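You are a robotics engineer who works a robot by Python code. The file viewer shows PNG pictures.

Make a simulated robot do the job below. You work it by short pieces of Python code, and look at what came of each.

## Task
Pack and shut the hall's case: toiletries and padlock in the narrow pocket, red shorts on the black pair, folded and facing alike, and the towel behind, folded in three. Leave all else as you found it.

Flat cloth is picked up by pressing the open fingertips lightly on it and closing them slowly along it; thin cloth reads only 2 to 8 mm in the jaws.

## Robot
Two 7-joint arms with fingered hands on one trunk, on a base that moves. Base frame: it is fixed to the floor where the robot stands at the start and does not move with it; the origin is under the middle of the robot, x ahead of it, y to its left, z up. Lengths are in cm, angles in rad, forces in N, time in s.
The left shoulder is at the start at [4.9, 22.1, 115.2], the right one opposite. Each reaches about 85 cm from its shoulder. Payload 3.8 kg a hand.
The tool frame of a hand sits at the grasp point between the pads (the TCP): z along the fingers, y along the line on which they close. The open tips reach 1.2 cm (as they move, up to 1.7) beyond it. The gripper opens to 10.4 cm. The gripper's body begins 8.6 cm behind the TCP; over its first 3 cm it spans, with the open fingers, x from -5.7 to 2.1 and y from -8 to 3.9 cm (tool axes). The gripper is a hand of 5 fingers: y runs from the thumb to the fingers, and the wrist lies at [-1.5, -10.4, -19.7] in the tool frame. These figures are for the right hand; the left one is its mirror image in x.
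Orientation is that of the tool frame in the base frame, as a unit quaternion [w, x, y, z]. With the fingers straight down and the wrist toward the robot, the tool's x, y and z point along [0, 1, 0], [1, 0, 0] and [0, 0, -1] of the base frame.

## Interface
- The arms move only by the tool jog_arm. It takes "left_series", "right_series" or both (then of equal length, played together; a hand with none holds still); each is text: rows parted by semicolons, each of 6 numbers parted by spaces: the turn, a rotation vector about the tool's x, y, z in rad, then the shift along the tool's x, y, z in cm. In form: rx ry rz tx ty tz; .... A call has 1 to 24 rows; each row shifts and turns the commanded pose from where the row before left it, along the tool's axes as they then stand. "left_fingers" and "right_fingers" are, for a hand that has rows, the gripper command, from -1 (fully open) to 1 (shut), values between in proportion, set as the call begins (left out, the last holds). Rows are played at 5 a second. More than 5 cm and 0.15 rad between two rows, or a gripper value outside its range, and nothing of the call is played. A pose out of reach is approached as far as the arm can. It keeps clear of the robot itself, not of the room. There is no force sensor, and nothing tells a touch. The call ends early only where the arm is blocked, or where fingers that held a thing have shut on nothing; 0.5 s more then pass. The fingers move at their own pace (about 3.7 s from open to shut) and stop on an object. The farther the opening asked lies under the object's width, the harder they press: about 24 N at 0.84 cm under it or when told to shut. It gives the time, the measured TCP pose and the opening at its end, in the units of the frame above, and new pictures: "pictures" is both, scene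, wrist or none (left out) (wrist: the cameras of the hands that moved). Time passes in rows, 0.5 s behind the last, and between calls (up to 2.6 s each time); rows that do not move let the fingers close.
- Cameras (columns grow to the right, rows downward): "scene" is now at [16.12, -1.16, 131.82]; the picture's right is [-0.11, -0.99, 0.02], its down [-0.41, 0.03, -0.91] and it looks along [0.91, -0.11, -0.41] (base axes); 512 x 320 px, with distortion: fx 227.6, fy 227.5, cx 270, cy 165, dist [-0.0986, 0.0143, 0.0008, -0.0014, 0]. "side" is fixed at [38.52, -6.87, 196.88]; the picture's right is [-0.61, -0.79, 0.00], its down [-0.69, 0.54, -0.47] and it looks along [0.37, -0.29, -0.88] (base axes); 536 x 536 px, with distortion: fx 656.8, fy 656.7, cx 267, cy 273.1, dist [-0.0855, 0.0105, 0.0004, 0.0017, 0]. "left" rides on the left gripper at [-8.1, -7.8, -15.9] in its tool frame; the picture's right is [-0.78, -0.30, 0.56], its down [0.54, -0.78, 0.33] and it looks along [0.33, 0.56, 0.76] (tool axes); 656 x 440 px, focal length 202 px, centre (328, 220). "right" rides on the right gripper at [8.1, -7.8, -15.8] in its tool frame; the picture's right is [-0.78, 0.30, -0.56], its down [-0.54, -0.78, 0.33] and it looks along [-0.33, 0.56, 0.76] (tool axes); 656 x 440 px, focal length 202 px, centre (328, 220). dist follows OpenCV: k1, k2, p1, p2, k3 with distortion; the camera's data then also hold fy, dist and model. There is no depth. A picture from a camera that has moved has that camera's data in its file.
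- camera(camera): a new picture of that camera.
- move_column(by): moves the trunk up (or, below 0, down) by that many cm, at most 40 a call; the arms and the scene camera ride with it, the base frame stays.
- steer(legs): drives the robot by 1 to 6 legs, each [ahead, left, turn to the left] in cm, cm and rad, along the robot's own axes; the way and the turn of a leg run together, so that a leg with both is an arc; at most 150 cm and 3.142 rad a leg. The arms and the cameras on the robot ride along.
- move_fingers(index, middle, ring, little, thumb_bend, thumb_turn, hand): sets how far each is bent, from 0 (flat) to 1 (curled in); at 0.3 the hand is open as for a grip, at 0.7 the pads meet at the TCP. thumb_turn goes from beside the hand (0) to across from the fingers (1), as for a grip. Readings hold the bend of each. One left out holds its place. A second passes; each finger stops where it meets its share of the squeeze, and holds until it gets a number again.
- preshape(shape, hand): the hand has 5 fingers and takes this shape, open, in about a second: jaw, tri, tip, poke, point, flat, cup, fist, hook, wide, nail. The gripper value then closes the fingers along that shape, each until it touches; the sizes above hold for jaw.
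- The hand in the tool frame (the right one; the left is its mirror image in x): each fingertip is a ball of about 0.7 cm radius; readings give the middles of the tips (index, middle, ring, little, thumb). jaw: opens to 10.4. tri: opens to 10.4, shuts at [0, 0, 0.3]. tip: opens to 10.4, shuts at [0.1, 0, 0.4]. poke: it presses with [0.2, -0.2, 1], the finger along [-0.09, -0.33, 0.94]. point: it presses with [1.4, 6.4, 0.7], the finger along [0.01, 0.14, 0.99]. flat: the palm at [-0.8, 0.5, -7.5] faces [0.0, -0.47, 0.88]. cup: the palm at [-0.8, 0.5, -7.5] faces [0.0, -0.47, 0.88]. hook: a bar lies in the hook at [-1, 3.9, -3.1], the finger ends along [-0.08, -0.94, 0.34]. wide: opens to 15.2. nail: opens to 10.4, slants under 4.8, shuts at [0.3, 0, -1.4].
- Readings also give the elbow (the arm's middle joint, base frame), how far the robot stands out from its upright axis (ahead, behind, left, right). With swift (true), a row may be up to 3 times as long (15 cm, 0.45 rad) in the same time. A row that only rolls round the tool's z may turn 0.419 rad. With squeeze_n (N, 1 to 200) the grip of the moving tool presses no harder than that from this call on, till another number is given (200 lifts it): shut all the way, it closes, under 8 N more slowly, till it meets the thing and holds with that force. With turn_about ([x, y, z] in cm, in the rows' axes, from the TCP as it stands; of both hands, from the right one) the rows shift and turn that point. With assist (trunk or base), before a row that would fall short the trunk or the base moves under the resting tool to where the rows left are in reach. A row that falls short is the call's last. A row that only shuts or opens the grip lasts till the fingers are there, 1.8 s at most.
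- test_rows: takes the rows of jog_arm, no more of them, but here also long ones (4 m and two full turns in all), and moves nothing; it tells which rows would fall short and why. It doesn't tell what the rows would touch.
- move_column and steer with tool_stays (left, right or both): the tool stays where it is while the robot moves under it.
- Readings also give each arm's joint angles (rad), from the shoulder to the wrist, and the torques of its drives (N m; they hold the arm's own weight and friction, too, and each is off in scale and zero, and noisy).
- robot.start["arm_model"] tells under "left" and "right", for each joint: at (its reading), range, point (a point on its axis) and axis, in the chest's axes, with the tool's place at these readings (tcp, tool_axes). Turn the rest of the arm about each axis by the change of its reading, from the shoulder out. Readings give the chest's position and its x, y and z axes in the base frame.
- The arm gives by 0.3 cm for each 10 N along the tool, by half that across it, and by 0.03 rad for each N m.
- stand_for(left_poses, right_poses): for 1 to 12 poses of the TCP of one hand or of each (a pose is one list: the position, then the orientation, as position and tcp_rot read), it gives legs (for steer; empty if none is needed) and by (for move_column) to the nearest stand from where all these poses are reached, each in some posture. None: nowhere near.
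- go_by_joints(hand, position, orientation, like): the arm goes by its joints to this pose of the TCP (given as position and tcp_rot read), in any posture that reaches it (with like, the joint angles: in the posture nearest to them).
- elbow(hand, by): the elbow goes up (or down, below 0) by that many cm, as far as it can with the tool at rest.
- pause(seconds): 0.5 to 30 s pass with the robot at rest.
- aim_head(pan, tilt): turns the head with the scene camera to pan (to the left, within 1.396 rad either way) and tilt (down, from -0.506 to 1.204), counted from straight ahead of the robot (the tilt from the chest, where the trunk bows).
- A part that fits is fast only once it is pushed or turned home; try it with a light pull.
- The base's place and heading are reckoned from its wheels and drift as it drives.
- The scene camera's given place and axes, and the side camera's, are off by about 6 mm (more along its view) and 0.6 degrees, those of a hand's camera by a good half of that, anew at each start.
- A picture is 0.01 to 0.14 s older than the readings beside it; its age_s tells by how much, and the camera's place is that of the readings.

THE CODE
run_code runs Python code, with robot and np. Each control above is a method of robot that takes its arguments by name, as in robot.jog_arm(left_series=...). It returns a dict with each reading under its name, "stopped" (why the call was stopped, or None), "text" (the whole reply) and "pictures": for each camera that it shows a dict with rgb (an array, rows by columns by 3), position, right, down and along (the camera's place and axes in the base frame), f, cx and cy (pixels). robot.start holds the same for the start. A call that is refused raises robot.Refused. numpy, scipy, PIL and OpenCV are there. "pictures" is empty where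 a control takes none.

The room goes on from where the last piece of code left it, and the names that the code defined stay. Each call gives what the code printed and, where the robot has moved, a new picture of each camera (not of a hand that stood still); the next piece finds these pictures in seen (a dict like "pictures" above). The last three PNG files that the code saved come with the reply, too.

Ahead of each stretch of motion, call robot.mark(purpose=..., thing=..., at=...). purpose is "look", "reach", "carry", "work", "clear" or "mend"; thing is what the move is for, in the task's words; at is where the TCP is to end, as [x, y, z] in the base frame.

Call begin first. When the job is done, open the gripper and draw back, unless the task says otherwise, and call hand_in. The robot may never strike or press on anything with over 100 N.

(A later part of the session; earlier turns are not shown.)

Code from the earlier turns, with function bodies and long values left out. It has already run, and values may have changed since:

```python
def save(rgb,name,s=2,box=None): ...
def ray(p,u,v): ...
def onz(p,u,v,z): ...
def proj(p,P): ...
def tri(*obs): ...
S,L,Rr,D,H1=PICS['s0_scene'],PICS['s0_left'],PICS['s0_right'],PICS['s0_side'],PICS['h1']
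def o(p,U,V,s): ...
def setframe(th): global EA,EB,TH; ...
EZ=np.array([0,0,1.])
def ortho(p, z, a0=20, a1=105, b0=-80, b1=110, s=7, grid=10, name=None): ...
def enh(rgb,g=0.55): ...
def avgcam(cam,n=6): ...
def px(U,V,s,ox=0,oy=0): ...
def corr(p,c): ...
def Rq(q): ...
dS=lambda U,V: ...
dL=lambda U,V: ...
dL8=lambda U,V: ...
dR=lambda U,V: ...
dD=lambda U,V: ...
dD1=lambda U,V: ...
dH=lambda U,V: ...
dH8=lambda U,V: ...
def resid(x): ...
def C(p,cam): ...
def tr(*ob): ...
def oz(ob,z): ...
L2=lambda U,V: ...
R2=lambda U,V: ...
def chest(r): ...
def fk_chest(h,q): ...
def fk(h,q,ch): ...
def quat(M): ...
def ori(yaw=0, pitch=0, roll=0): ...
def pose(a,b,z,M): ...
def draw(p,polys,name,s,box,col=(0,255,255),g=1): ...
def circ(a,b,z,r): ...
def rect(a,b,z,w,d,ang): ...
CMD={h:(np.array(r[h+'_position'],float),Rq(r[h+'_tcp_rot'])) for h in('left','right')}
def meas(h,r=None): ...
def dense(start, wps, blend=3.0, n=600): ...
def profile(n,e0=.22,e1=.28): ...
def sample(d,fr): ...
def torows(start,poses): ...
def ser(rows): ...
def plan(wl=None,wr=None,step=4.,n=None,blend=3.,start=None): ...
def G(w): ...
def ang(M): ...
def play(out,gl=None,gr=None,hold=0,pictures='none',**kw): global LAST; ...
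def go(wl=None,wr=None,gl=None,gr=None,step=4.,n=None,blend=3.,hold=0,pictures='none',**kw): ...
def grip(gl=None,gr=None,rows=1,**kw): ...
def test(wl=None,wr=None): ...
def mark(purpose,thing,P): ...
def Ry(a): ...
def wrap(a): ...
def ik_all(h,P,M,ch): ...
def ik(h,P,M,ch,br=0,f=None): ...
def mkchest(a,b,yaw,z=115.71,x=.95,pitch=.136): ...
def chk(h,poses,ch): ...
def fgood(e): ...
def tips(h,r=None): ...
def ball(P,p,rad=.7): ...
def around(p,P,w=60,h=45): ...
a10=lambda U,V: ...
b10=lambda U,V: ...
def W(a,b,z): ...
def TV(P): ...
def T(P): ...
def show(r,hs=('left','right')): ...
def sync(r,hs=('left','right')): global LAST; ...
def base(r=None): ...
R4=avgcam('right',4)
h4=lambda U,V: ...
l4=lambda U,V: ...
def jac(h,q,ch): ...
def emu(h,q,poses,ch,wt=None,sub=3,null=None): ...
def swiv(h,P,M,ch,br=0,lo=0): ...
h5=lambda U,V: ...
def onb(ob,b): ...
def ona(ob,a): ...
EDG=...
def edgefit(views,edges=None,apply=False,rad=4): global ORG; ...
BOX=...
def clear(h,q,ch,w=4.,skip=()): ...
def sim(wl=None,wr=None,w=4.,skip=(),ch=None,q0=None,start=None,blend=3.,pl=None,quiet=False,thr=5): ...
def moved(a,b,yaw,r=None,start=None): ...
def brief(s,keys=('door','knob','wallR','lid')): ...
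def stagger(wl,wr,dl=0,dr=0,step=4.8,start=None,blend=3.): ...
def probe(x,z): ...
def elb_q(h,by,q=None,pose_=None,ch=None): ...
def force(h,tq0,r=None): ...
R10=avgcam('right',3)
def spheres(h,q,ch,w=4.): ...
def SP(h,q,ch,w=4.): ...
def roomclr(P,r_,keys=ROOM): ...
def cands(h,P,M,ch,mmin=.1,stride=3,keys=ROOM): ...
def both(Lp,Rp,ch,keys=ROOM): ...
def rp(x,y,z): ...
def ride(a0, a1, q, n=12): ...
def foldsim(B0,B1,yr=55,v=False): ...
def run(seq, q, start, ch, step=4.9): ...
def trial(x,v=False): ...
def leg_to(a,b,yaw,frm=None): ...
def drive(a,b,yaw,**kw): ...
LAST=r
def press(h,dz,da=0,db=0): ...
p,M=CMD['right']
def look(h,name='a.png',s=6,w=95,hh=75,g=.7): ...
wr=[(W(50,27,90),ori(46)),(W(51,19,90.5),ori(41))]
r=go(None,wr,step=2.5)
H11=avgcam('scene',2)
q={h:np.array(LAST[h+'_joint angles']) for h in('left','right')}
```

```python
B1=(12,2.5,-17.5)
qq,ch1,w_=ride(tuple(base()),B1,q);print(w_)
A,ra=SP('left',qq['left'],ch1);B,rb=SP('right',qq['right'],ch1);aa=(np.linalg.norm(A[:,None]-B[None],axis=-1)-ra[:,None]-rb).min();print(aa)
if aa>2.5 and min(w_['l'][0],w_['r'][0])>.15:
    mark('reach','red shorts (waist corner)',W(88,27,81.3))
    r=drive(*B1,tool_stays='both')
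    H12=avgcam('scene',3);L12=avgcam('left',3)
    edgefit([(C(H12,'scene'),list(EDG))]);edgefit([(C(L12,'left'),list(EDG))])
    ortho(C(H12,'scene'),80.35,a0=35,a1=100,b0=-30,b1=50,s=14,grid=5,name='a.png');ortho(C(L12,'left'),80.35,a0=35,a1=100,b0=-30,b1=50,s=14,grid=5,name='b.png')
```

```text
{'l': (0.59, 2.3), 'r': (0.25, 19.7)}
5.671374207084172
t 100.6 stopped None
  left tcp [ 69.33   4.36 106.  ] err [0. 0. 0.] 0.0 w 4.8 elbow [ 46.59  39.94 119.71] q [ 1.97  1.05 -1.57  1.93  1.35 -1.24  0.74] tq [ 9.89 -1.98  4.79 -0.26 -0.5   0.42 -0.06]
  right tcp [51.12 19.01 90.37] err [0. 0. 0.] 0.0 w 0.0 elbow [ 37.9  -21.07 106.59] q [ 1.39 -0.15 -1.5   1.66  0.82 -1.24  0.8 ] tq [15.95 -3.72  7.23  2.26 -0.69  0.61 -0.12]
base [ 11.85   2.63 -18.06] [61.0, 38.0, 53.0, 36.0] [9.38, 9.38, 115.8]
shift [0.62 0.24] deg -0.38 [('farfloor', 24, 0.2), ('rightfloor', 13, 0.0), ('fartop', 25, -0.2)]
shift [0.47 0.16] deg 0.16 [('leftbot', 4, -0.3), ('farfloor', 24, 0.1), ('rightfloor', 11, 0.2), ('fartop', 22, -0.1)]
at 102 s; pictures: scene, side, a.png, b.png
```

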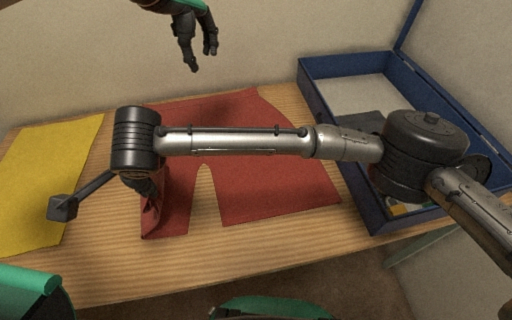

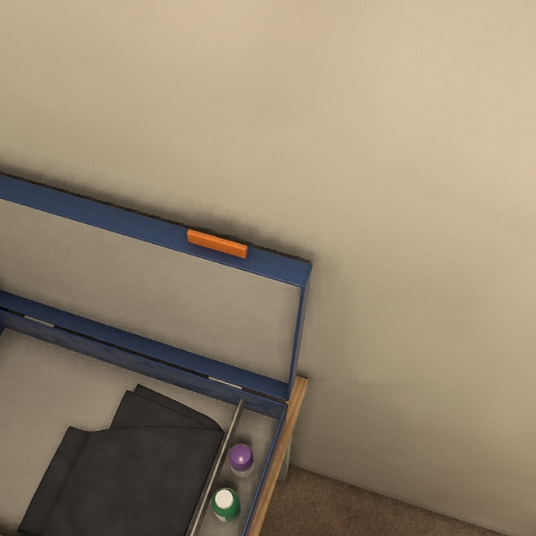

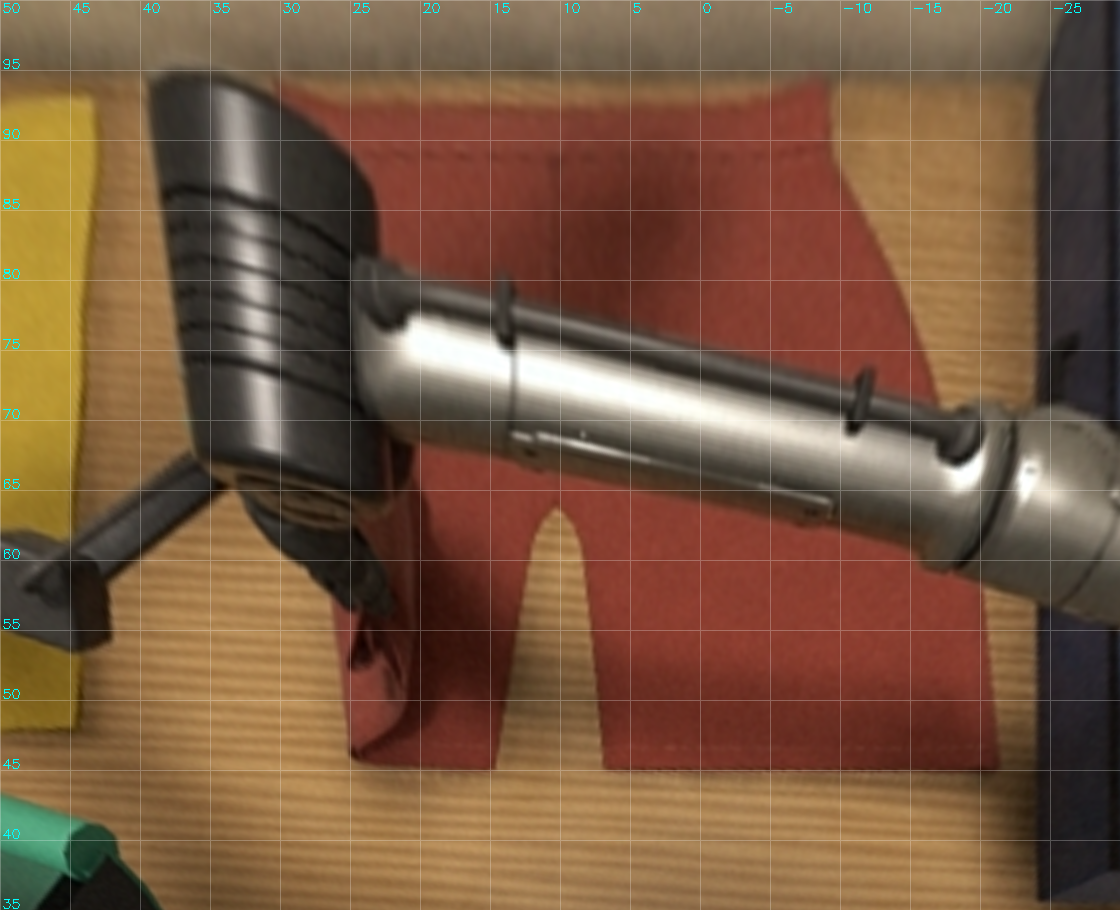

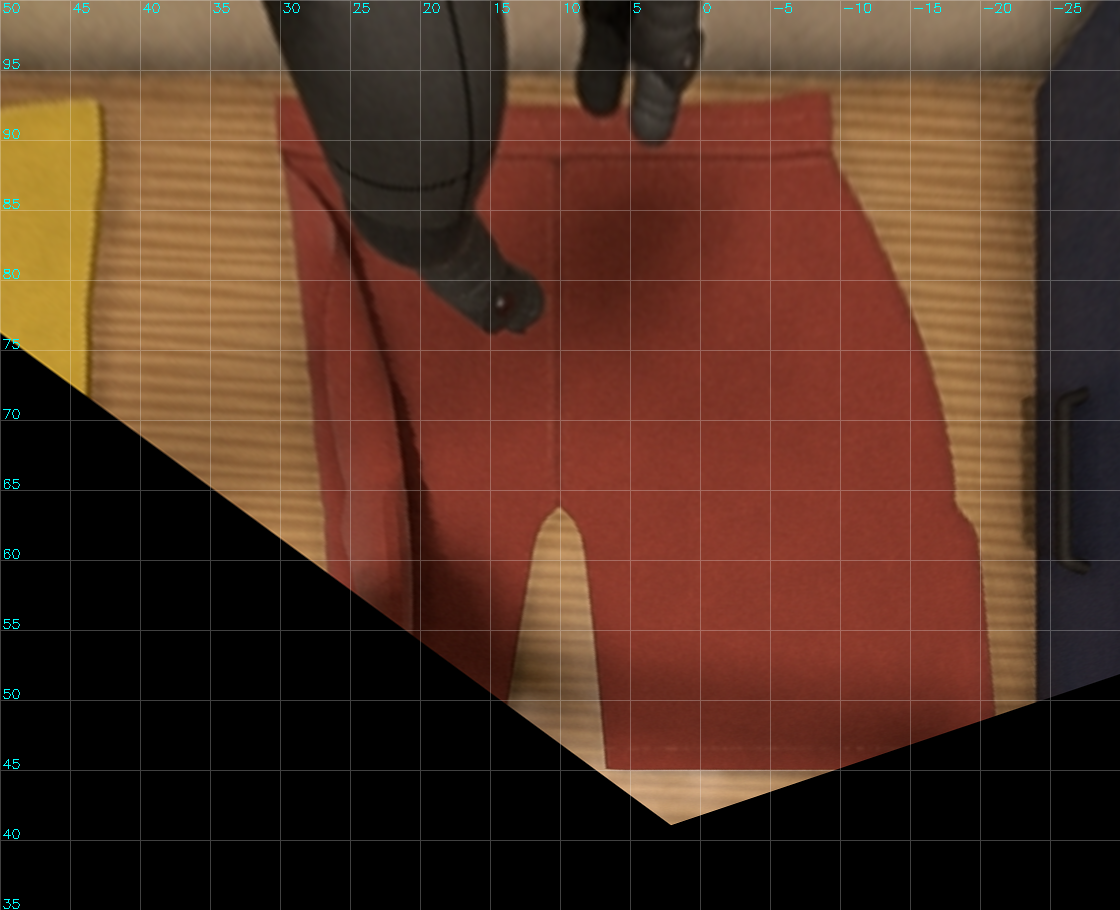

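```python
print(onb(('scene',S,px(628,60,2.5)),-69.1),onb(('scene',S,px(626,180,2.5)),-69.1),onb(('right',R10,(640,12)),-69.1),onb(('right',R10,(520,89)),-69.1),onb(('right',R4,(510,12)),-69.1))
for yl in(-10,10,25):
    print(yl)
    s1=sim([(W(82,12,100),ori(-15)),(W(88.6,27.4,87),ori(yl)),(W(88.6,27.4,81.3),ori(yl))],w=4.8)
    s2=sim([(W(88,24,88),ori(yl)),(W(87.5,10,93),ori(-8)),(W(88,0,89),ori(-20)),(W(88.6,-7,83),ori(-25,10))],[(W(50,4,94),ori(16)),(W(49,-8,91),ori(-22)),(W(48.2,-17,83),ori(-36))],q0=s1['q'],start=s1['start'],w=1)
```

```text
[ 94.34 -69.1  147.39] [ 95.17 -69.1  129.02] [ 95.69 -69.1  143.84] [ 95.88 -69.1  128.9 ] [ 96.51 -69.1  148.47]
-10
left n 22 margin 0.61 j4@0 end q [ 1.49  0.97 -1.69  0.99  1.47 -0.62  0.25] elbow [ 48.04  38.   110.94] {'door': (4.4, 'up', 13), 'wallB': (1.0, 'fing', 18), 'table': (-0.0, 'tip', 21)}
arm-arm (3.8, 'up', 'cam', 21)
left n 25 margin 0.54 j4@24 end q [ 1.52  0.34 -1.73  0.79  1.11 -0.56  0.66] elbow [ 52.31  20.25 109.56] {'wallB': (2.2, 'fing', 0), 'table': (0.7, 'tip', 0)}
right n 25 margin 0.15 j6@17 end q [ 1.18  0.7  -1.51  2.24  0.45 -1.75  1.77] elbow [ 24.95 -41.92 103.28] {'table': (1.7, 'tip', 24), 'caseL': (1.6, 'curl', 24), 'div': (4.1, 'curl', 24)}
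arm-arm (4.1, 'up', 'cam', 0)
10
left n 22 margin 0.61 j4@0 end q [ 1.54  0.94 -1.76  1.06  1.12 -0.75  0.9 ] elbow [ 48.56  37.3  111.49] {'door': (4.4, 'up', 2), 'wallB': (1.0, 'fing', 18), 'table': (-0.0, 'tip', 21)}
arm-arm (3.6, 'up', 'cam', 21)
left n 25 margin 0.54 j4@24 end q [ 1.51  0.34 -1.71  0.79  1.1  -0.56  0.66] elbow [ 52.29  20.28 109.43] {'wallB': (2.2, 'fing', 0), 'table': (0.7, 'tip', 0)}
right n 25 margin 0.15 j6@17 end q [ 1.18  0.7  -1.51  2.24  0.45 -1.75  1.77] elbow [ 24.95 -41.92 103.28] {'table': (1.7, 'tip', 24), 'caseL': (1.6, 'curl', 24), 'div': (4.1, 'curl', 24)}
arm-arm (4.0, 'up', 'cam', 0)
25
left n 23 margin 0.61 j4@0 end q [ 1.55  0.88 -1.78  1.04  1.01 -0.91  1.22] elbow [ 49.43  35.74 111.47] {'door': (4.4, 'up', 2), 'wallB': (1.3, 'fing', 19), 'table': (-0.0, 'tip', 22)}
arm-arm (3.2, 'up', 'cam', 22)
left n 25 margin 0.54 j4@24 end q [ 1.51  0.34 -1.71  0.79  1.1  -0.56  0.66] elbow [ 52.28  20.28 109.4 ] {'wallB': (2.4, 'fing', 0), 'table': (0.7, 'tip', 0)}
right n 25 margin 0.15 j6@17 end q [ 1.18  0.7  -1.51  2.24  0.45 -1.75  1.77] elbow [ 24.95 -41.92 103.28] {'table': (1.7, 'tip', 24), 'caseL': (1.6, 'curl', 24), 'div': (4.1, 'curl', 24)}
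arm-arm (3.5, 'up', 'cam', 0)
at 102 s; pictures: none, as the robot has not moved
```

```python
BOX['wallB']=((95.3,-99,0),(130,150,250))
Mw=ori(20)
r=go([(W(82,13,100),ori(-12)),(W(87.5,27,87),Mw),(W(88.6,27.4,82.3),Mw)],step=4.4)
L13=avgcam('left',3);q=C(L13,'left')
draw(q,[np.array([W(92.8,20,80.35),W(92.8,30.2,80.35),W(89,30,80.35)])]+[ball(t,q) for t in tips('left')[[0,1,4]]]+[np.array([t*[1,1,0]+[0,0,80.4]]) for t in tips('left')[[0,1,4]]],'a.png',6,around(q,meas('left')[0],95,75),g=.7);print(T(tips('left')))
```

```text
t 104.9 stopped None
  left tcp [88.55 27.42 82.31] err [-0.05  0.02  0.01] 0.004 w 4.8 elbow [ 48.8   36.76 111.69] q [ 1.54  0.92 -1.73  1.08  1.02 -0.89  1.11] tq [12.8   1.58  3.24  0.55 -0.52  0.15  0.03]
[[91.83 27.72 81.82]
 [91.14 29.37 81.88]
 [86.98 29.49 87.85]
 [86.53 30.63 88.5 ]
 [85.37 26.35 82.02]]
at 105 s; pictures: scene, left, side, a.png
```

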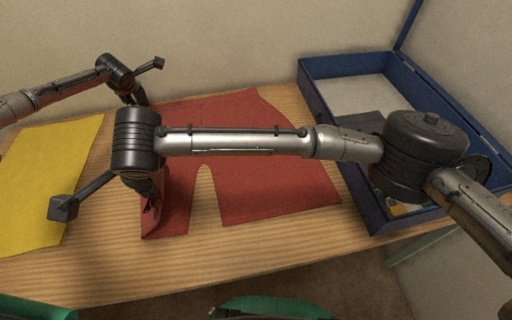

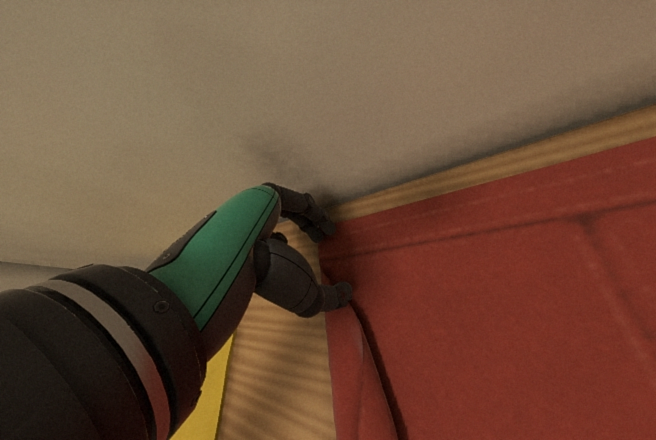

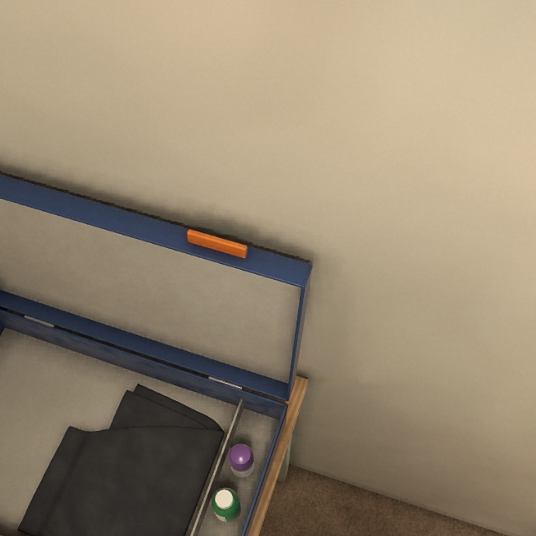

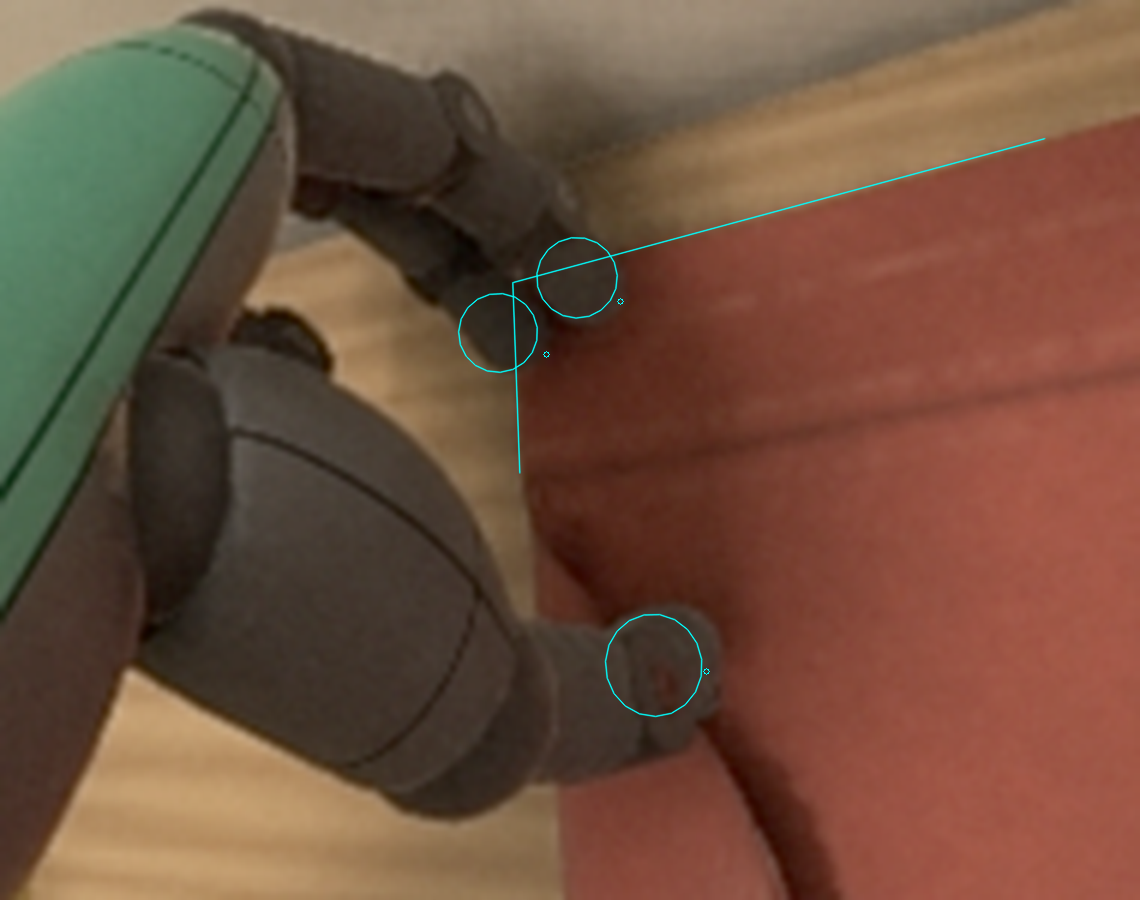

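```python
mark('work','red shorts (waist corner)',W(88.7,27.3,81.1))
tq0=np.array(LAST['left_joint torques']);e0=TV(meas('left')[0]-CMD['left'][0])
r=go([(W(88.7,27.3,81.15),Mw)],step=.6);de=TV(meas('left')[0]-CMD['left'][0])-e0;print('F',force('left',tq0),de)
```

```text
t 106.2 stopped None
  left tcp [88.62 27.3  81.28] err [-0.08  0.    0.13] 0.003 w 4.8 elbow [ 49.05  36.23 111.2 ] q [ 1.52  0.9  -1.73  1.05  1.02 -0.87  1.11] tq [11.58  1.16  2.95  0.6  -0.59  0.29  0.01]
F [-2.05  0.36  2.97] [-0.03 -0.02  0.12]
at 106 s; pictures: scene, left, side
```

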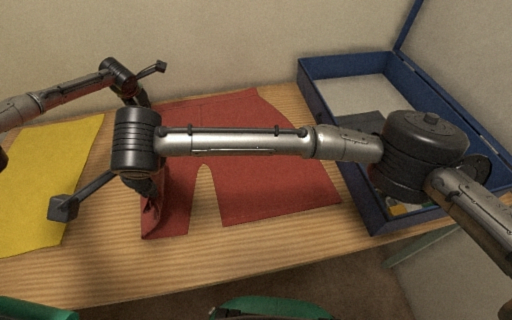

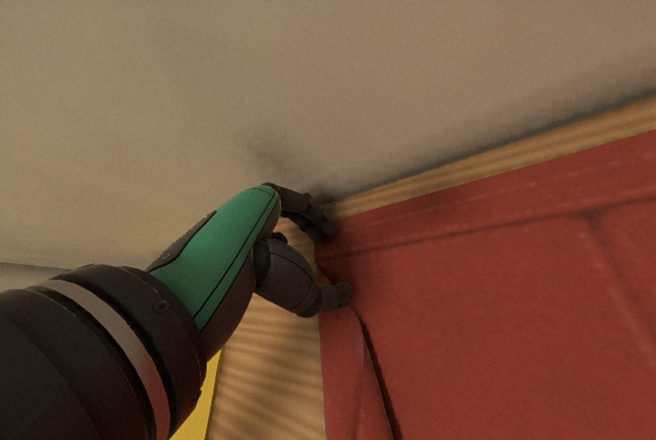

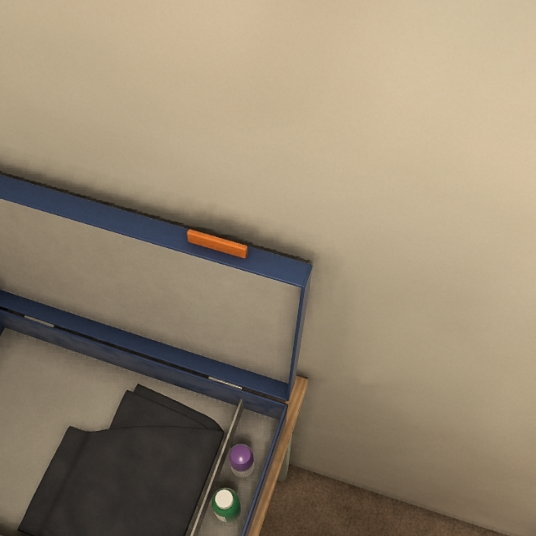

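```python
p,M=CMD['left'];pr,Mr=CMD['right']
r=play({'left':[(p-EZ*.15*min(1,i/7)-M[:,1]*.8*min(1,i/8),M) for i in range(1,12)],'right':[(pr+EA*1.2*min(1,i/8),Mr) for i in range(1,12)]},gl=1,squeeze_n=15)
print(r['left_fingertips'],r['left_bend'])
r=go([(W(87.7,26,84.5),Mw),(W(87.5,23,87.5),ori(15))],[(W(52,16,92),ori(36))],step=1.8)
print(r['left_fingertips'],r['right_fingertips'])
L14=look('left',s=4,w=150,hh=115)
```

```text
t 109.0 stopped None
  left tcp [87.86 26.96 81.24] err [-0.09 -0.07  0.24] 0.003 w 0.0 elbow [ 48.72  36.83 111.69] q [ 1.56  0.93 -1.79  1.11  1.01 -0.87  1.17] tq [10.55  1.55  2.4   0.23 -0.37 -0.11 -0.09]
  right tcp [52.25 18.97 90.44] err [-0.07 -0.04  0.07] 0.002 w 0.0 elbow [ 38.42 -21.05 108.1 ] q [ 1.45 -0.16 -1.53  1.61  0.87 -1.18  0.8 ] tq [16.02 -3.11  7.3   2.13 -0.81  0.6  -0.08]
[[-0.65, 0.05, 0.39], [0.79, 0.18, 0.42], [2.46, -0.72, -6.05], [3.58, -0.79, -6.65], [0.09, -1.34, 0.36]] [0.7, 0.71, 0.98, 0.99, 0.7, 1.0]
t 110.9 stopped None
  left tcp [87.44 22.98 87.54] err [-0.06 -0.02  0.04] 0.003 w 0.0 elbow [ 48.71  37.29 113.82] q [ 1.65  0.95 -1.73  1.24  1.03 -1.    1.09] tq [12.55 -0.36  3.82  0.4  -0.58  0.24 -0.02]
  right tcp [51.96 15.89 92.04] err [-0.04 -0.11  0.04] 0.007 w 0.0 elbow [ 38.19 -23.68 108.5 ] q [ 1.46 -0.07 -1.5   1.73  0.86 -1.26  0.88] tq [17.28 -3.2   7.66  1.6  -0.63  0.46 -0.13]
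[[-0.65, 0.05, 0.39], [0.79, 0.18, 0.42], [2.47, -0.36, -6.62], [3.68, -0.62, -7.12], [0.09, -1.34, 0.36]] [[0.75, -0.03, 0.27], [-1.17, 0.23, 0.44], [-2.45, -0.36, -6.63], [-3.68, -0.52, -7.03], [-0.43, -0.97, 0.31]]
at 112 s; pictures: scene, right, left, side, a.png
```

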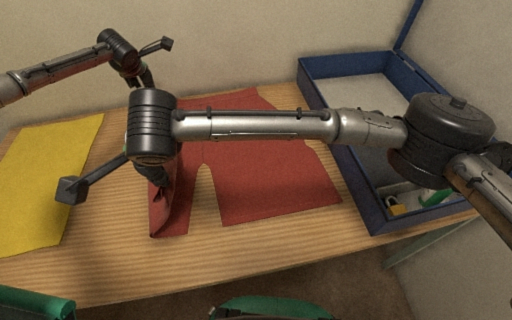

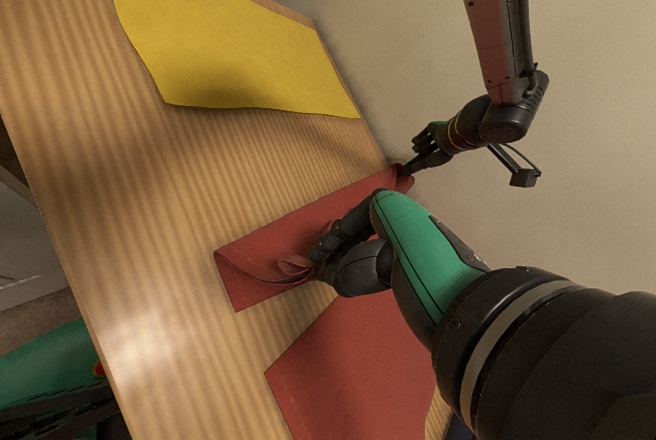

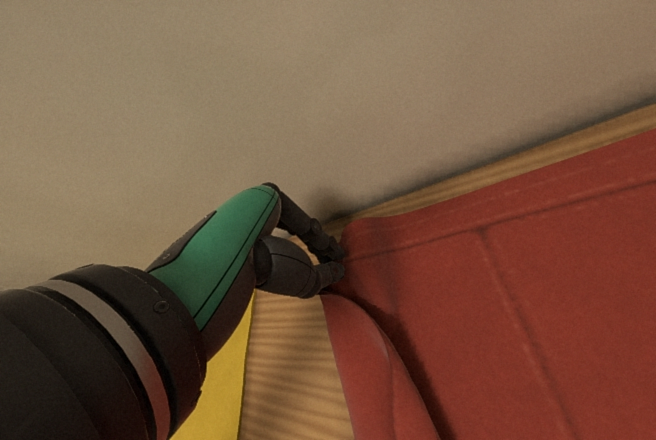

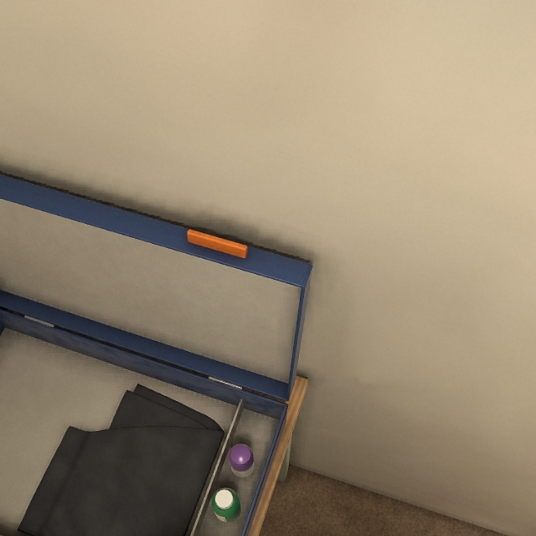

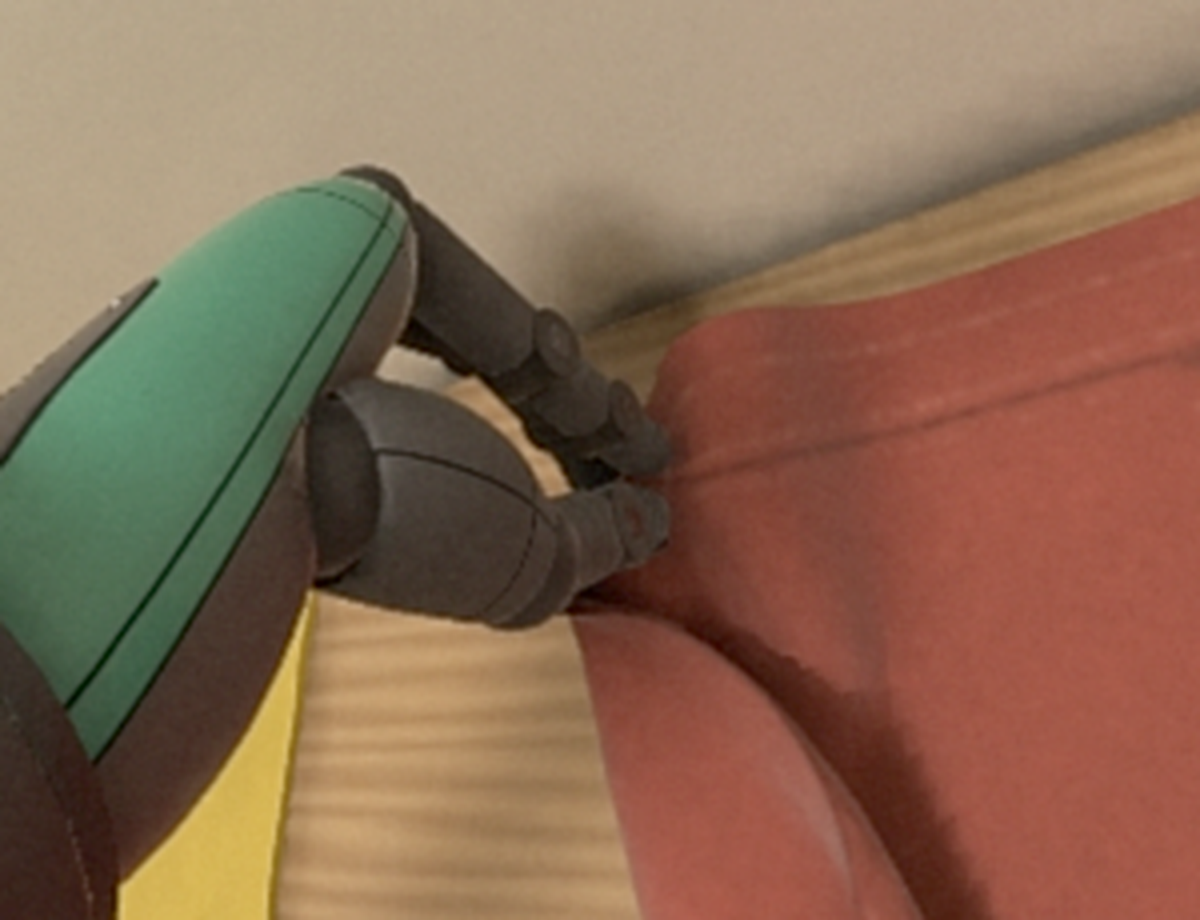

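```python
R14=avgcam('right',4);q=C(R14,'right')
draw(q,[ball(t,q) for t in tips('left')[[0,1,4]]],'a.png',12,around(q,meas('left')[0],45,35),g=.6);
```

```text
at 112 s; pictures: a.png
```

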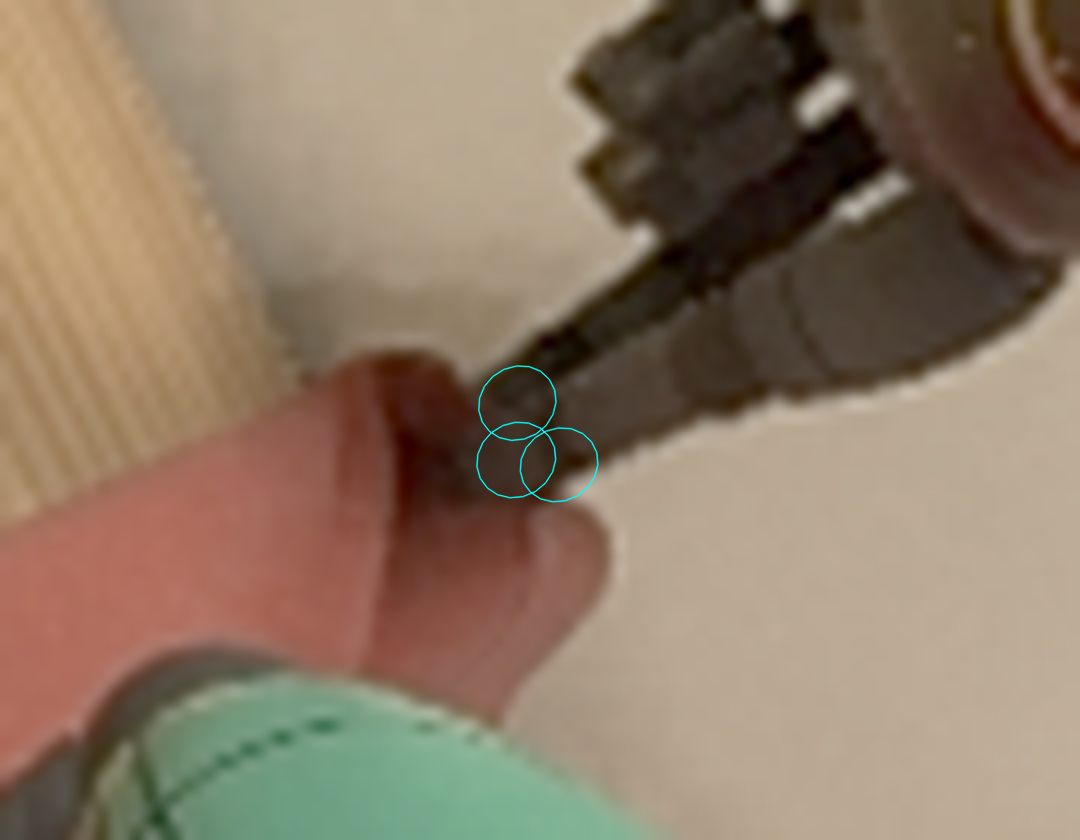

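```python
mark('work','red shorts',W(88.3,-6,83))
wl=[(W(87.5,17,92),ori(8)),(W(87.5,8,92.5),ori(-5)),(W(88,-1,88),ori(-20))];wr=[(W(51,9,96),ori(24)),(W(50,0,95.5),ori(0)),(W(49.5,-9.5,89.5),ori(-25))]
s1=sim(wl,wr,w=1)
if s1['aa'][0]>2.5 and s1['info']['right'][0]>.06:
    r=go(wl,wr,step=2.6)
    print(r['left_fingertips'],r['right_fingertips'])
    H13=avgcam('scene',2);R15=avgcam('right',2)
    ortho(C(H13,'scene'),80.6,a0=35,a1=100,b0=-30,b1=50,s=14,grid=5,name='a.png');ortho(C(R15,'right'),80.6,a0=35,a1=100,b0=-30,b1=50,s=14,grid=5,name='b.png')
```

```text
left n 17 margin 0.63 j4@16 end q [ 1.61  0.46 -1.64  0.88  1.27 -0.84  0.53] elbow [ 52.71  23.64 112.41] {'wallB': (2.7, 'palm', 16)}
right n 17 margin 0.19 j6@16 end q [ 1.37  0.48 -1.5   2.22  0.64 -1.81  1.72] elbow [ 31.02 -38.19 106.56] {}
arm-arm (5.2, 'up', 'cam', 0)
t 115.6 stopped None
  left tcp [87.97 -1.02 87.96] err [-0.03 -0.02 -0.04] 0.008 w 0.0 elbow [ 52.65  23.74 112.58] q [ 1.61  0.46 -1.66  0.9   1.26 -0.84  0.55] tq [15.62  0.95  3.11  0.56 -0.71  0.77  0.02]
  right tcp [49.47 -9.63 89.43] err [-0.03 -0.13 -0.07] 0.003 w 0.0 elbow [ 31.39 -38.52 108.71] q [ 1.46  0.49 -1.57  2.23  0.69 -1.77  1.78] tq [15.87 -0.56  6.26  1.67 -0.71 -0.39 -0.1 ]
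[[-1.02, 0.17, 0.41], [0.69, 0.15, 0.53], [2.47, -0.36, -6.62], [3.68, -0.62, -7.12], [-0.17, -1.3, 0.38]] [[0.75, -0.03, 0.27], [-1.17, 0.23, 0.44], [-2.45, -0.36, -6.63], [-3.68, -0.52, -7.03], [-0.22, -1.06, 0.3]]
at 117 s; pictures: scene, right, left, side, a.png, b.png
```

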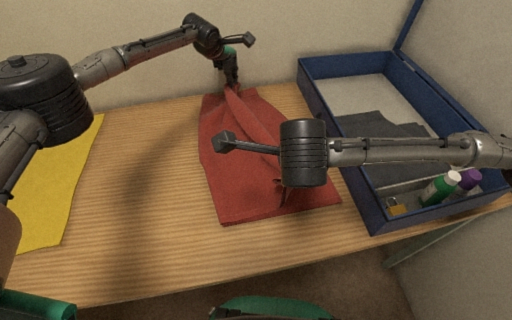

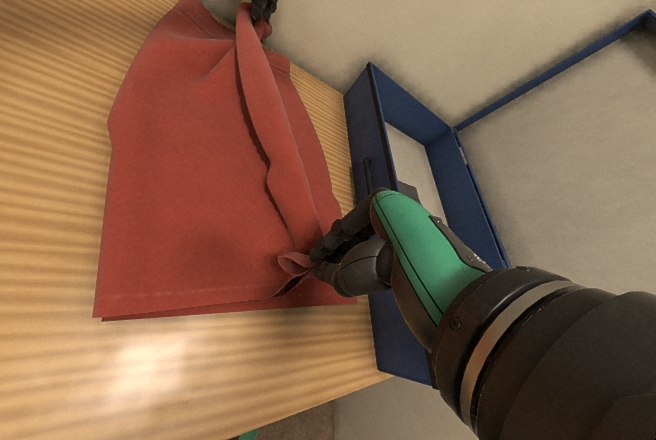

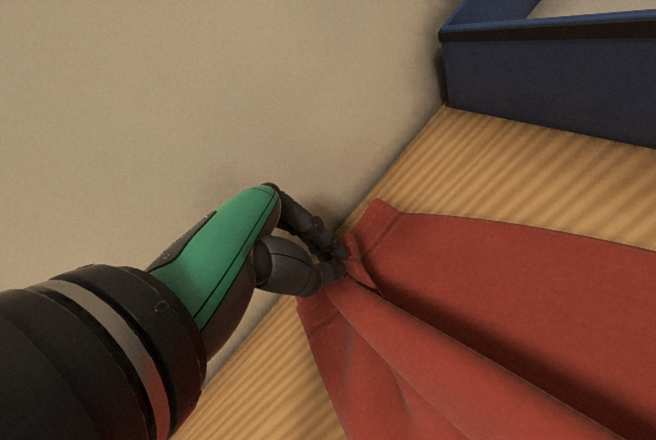

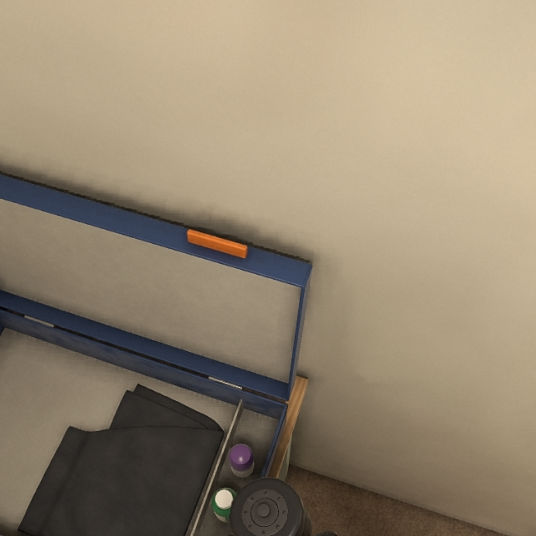

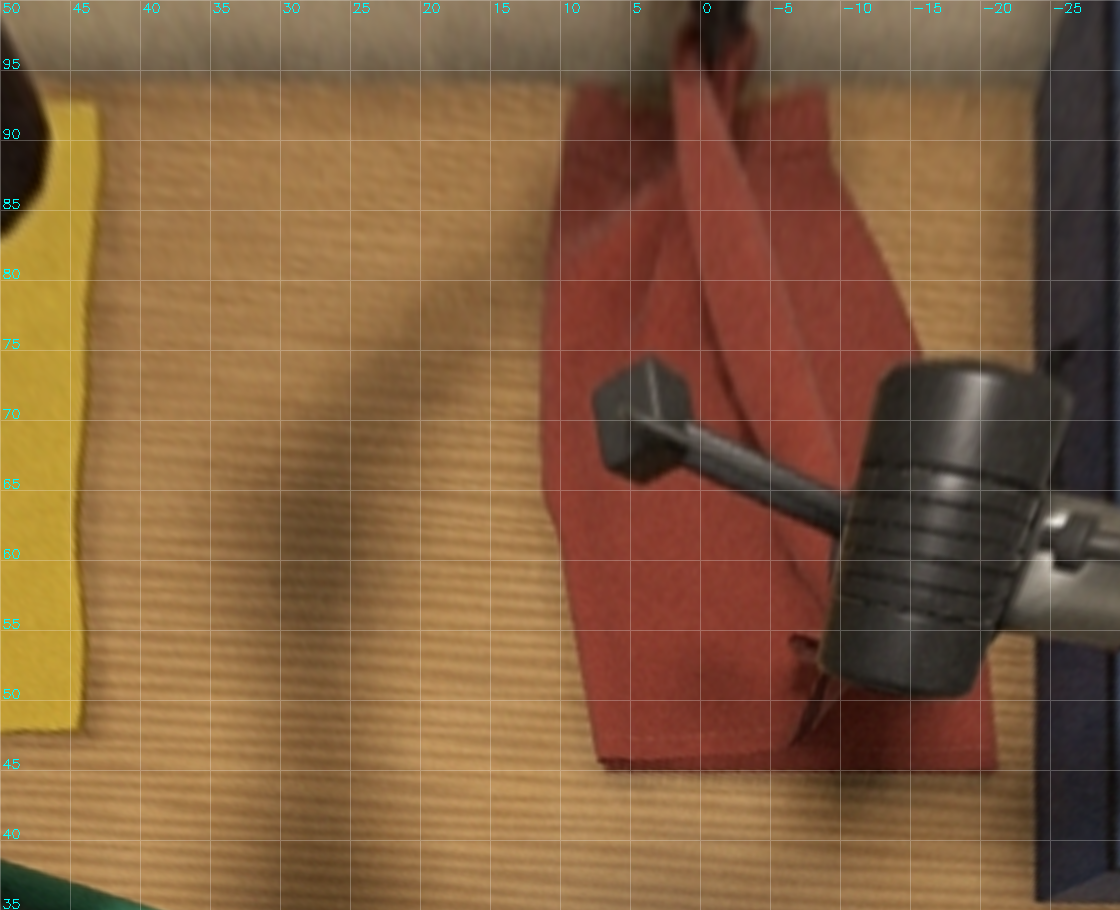

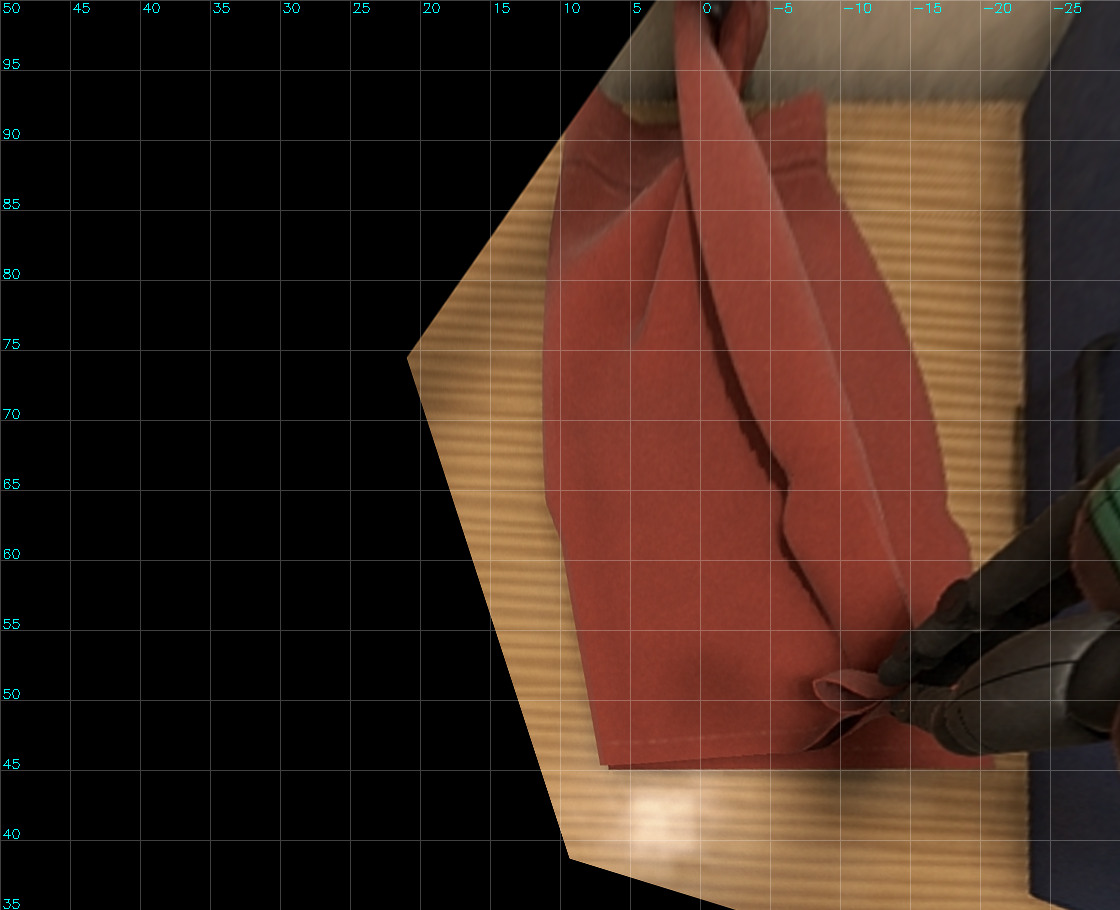

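```python
wl=[(W(88.3,-2.8,85.5),ori(-22)),(W(88.6,-4,82.3),ori(-22))];wr=[(W(49,-13,86),ori(-31)),(W(48.6,-15.5,82.4),ori(-35))]
s1=sim(wl,wr,w=1)
r=go(wl,wr,step=1.8)
mark('clear','red shorts',W(82,2,95))
r=grip(gl=G(3.6),gr=G(3.6),rows=1)
wl=[(W(88.3,-5,87),ori(-22)),(W(80,6,97),ori(-22))];wr=[(W(48.6,-16,88),ori(-35)),(W(54,-14,96),ori(-25))]
s1=sim(wl,wr,w=3.6)
r=go(wl,wr,step=3.5)
def maps(z=80.7,box=(35,100,-30,30),s=14,cams=('scene','right','left')):
    out={}
    for c,nm in zip(cams,'abc'):
        p_=avgcam(c,3);out[c]=p_;ortho(C(p_,c),z,*box,s=s,grid=5,name=nm+'.png')
    return out
V1=maps()
```

```text
left n 5 margin 0.32 j4@4 end q [ 1.5   0.26 -1.63  0.57  1.33 -0.73  0.37] elbow [ 51.98  17.86 109.35] {'wallB': (2.0, 'palm', 4), 'table': (1.0, 'tip', 4)}
right n 5 margin 0.24 j6@0 end q [ 1.35  0.64 -1.69  2.21  0.53 -1.7   1.89] elbow [ 27.71 -41.33 106.27] {'table': (1.1, 'tip', 4), 'caseL': (3.1, 'curl', 4)}
arm-arm (15.1, 'el', 'cam', 0)
t 118.4 stopped None
  left tcp [88.4  -4.03 82.34] err [-0.2  -0.03  0.04] 0.006 w 0.0 elbow [ 52.    18.3  109.31] q [ 1.5   0.27 -1.61  0.6   1.3  -0.73  0.4 ] tq [15.7   1.86  1.45 -0.84 -1.17  1.02 -0.11]
  right tcp [ 48.72 -15.44  82.45] err [0.12 0.06 0.05] 0.01 w 0.0 elbow [ 27.55 -41.34 106.3 ] q [ 1.35  0.64 -1.69  2.21  0.53 -1.69  1.89] tq [12.73  2.53  4.37  2.89  0.67 -1.43 -0.31]
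t 120.0 stopped None
  left tcp [88.55 -3.99 82.3 ] err [-0.05  0.01  0.  ] 0.007 w 3.48 elbow [ 51.94  18.23 109.3 ] q [ 1.5   0.27 -1.61  0.59  1.3  -0.73  0.39] tq [15.35  0.2   1.7   1.39 -0.19  0.52 -0.03]
  right tcp [ 48.56 -15.59  82.35] err [-0.04 -0.09 -0.05] 0.002 w 3.65 elbow [ 27.55 -41.34 106.3 ] q [ 1.35  0.64 -1.69  2.21  0.53 -1.7   1.89] tq [16.05 -0.5   6.17  2.47 -1.01 -0.33 -0.1 ]
left n 11 margin 0.35 j4@0 end q [ 1.77  0.91 -1.63  1.54  1.23 -1.04  0.67] elbow [ 49.35  36.22 116.58] {'wallB': (1.9, 'fing', 0), 'table': (2.1, 'tip', 0)}
right n 11 margin 0.25 j6@4 end q [ 1.57  0.58 -1.44  2.14  0.86 -1.72  1.58] elbow [ 30.24 -40.73 112.35] {'table': (1.9, 'tip', 0), 'caseL': (2.9, 'curl', 1)}
arm-arm (14.2, 'cam', 'cam', 10)
t 122.3 stopped None
  left tcp [79.93  5.98 97.02] err [-0.07 -0.02  0.02] 0.005 w 3.48 elbow [ 49.33  36.31 116.6 ] q [ 1.77  0.91 -1.62  1.55  1.22 -1.04  0.68] tq [12.46 -1.    4.69  0.53 -0.31  0.34 -0.05]
  right tcp [ 53.93 -14.04  95.98] err [-0.07 -0.04 -0.02] 0.003 w 3.65 elbow [ 30.15 -40.73 112.11] q [ 1.57  0.58 -1.43  2.14  0.86 -1.72  1.58] tq [17.26  0.48  6.73  0.61 -1.16 -0.01 -0.06]
at 122 s; pictures: scene, right, left, side, a.png, b.png, c.png
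```

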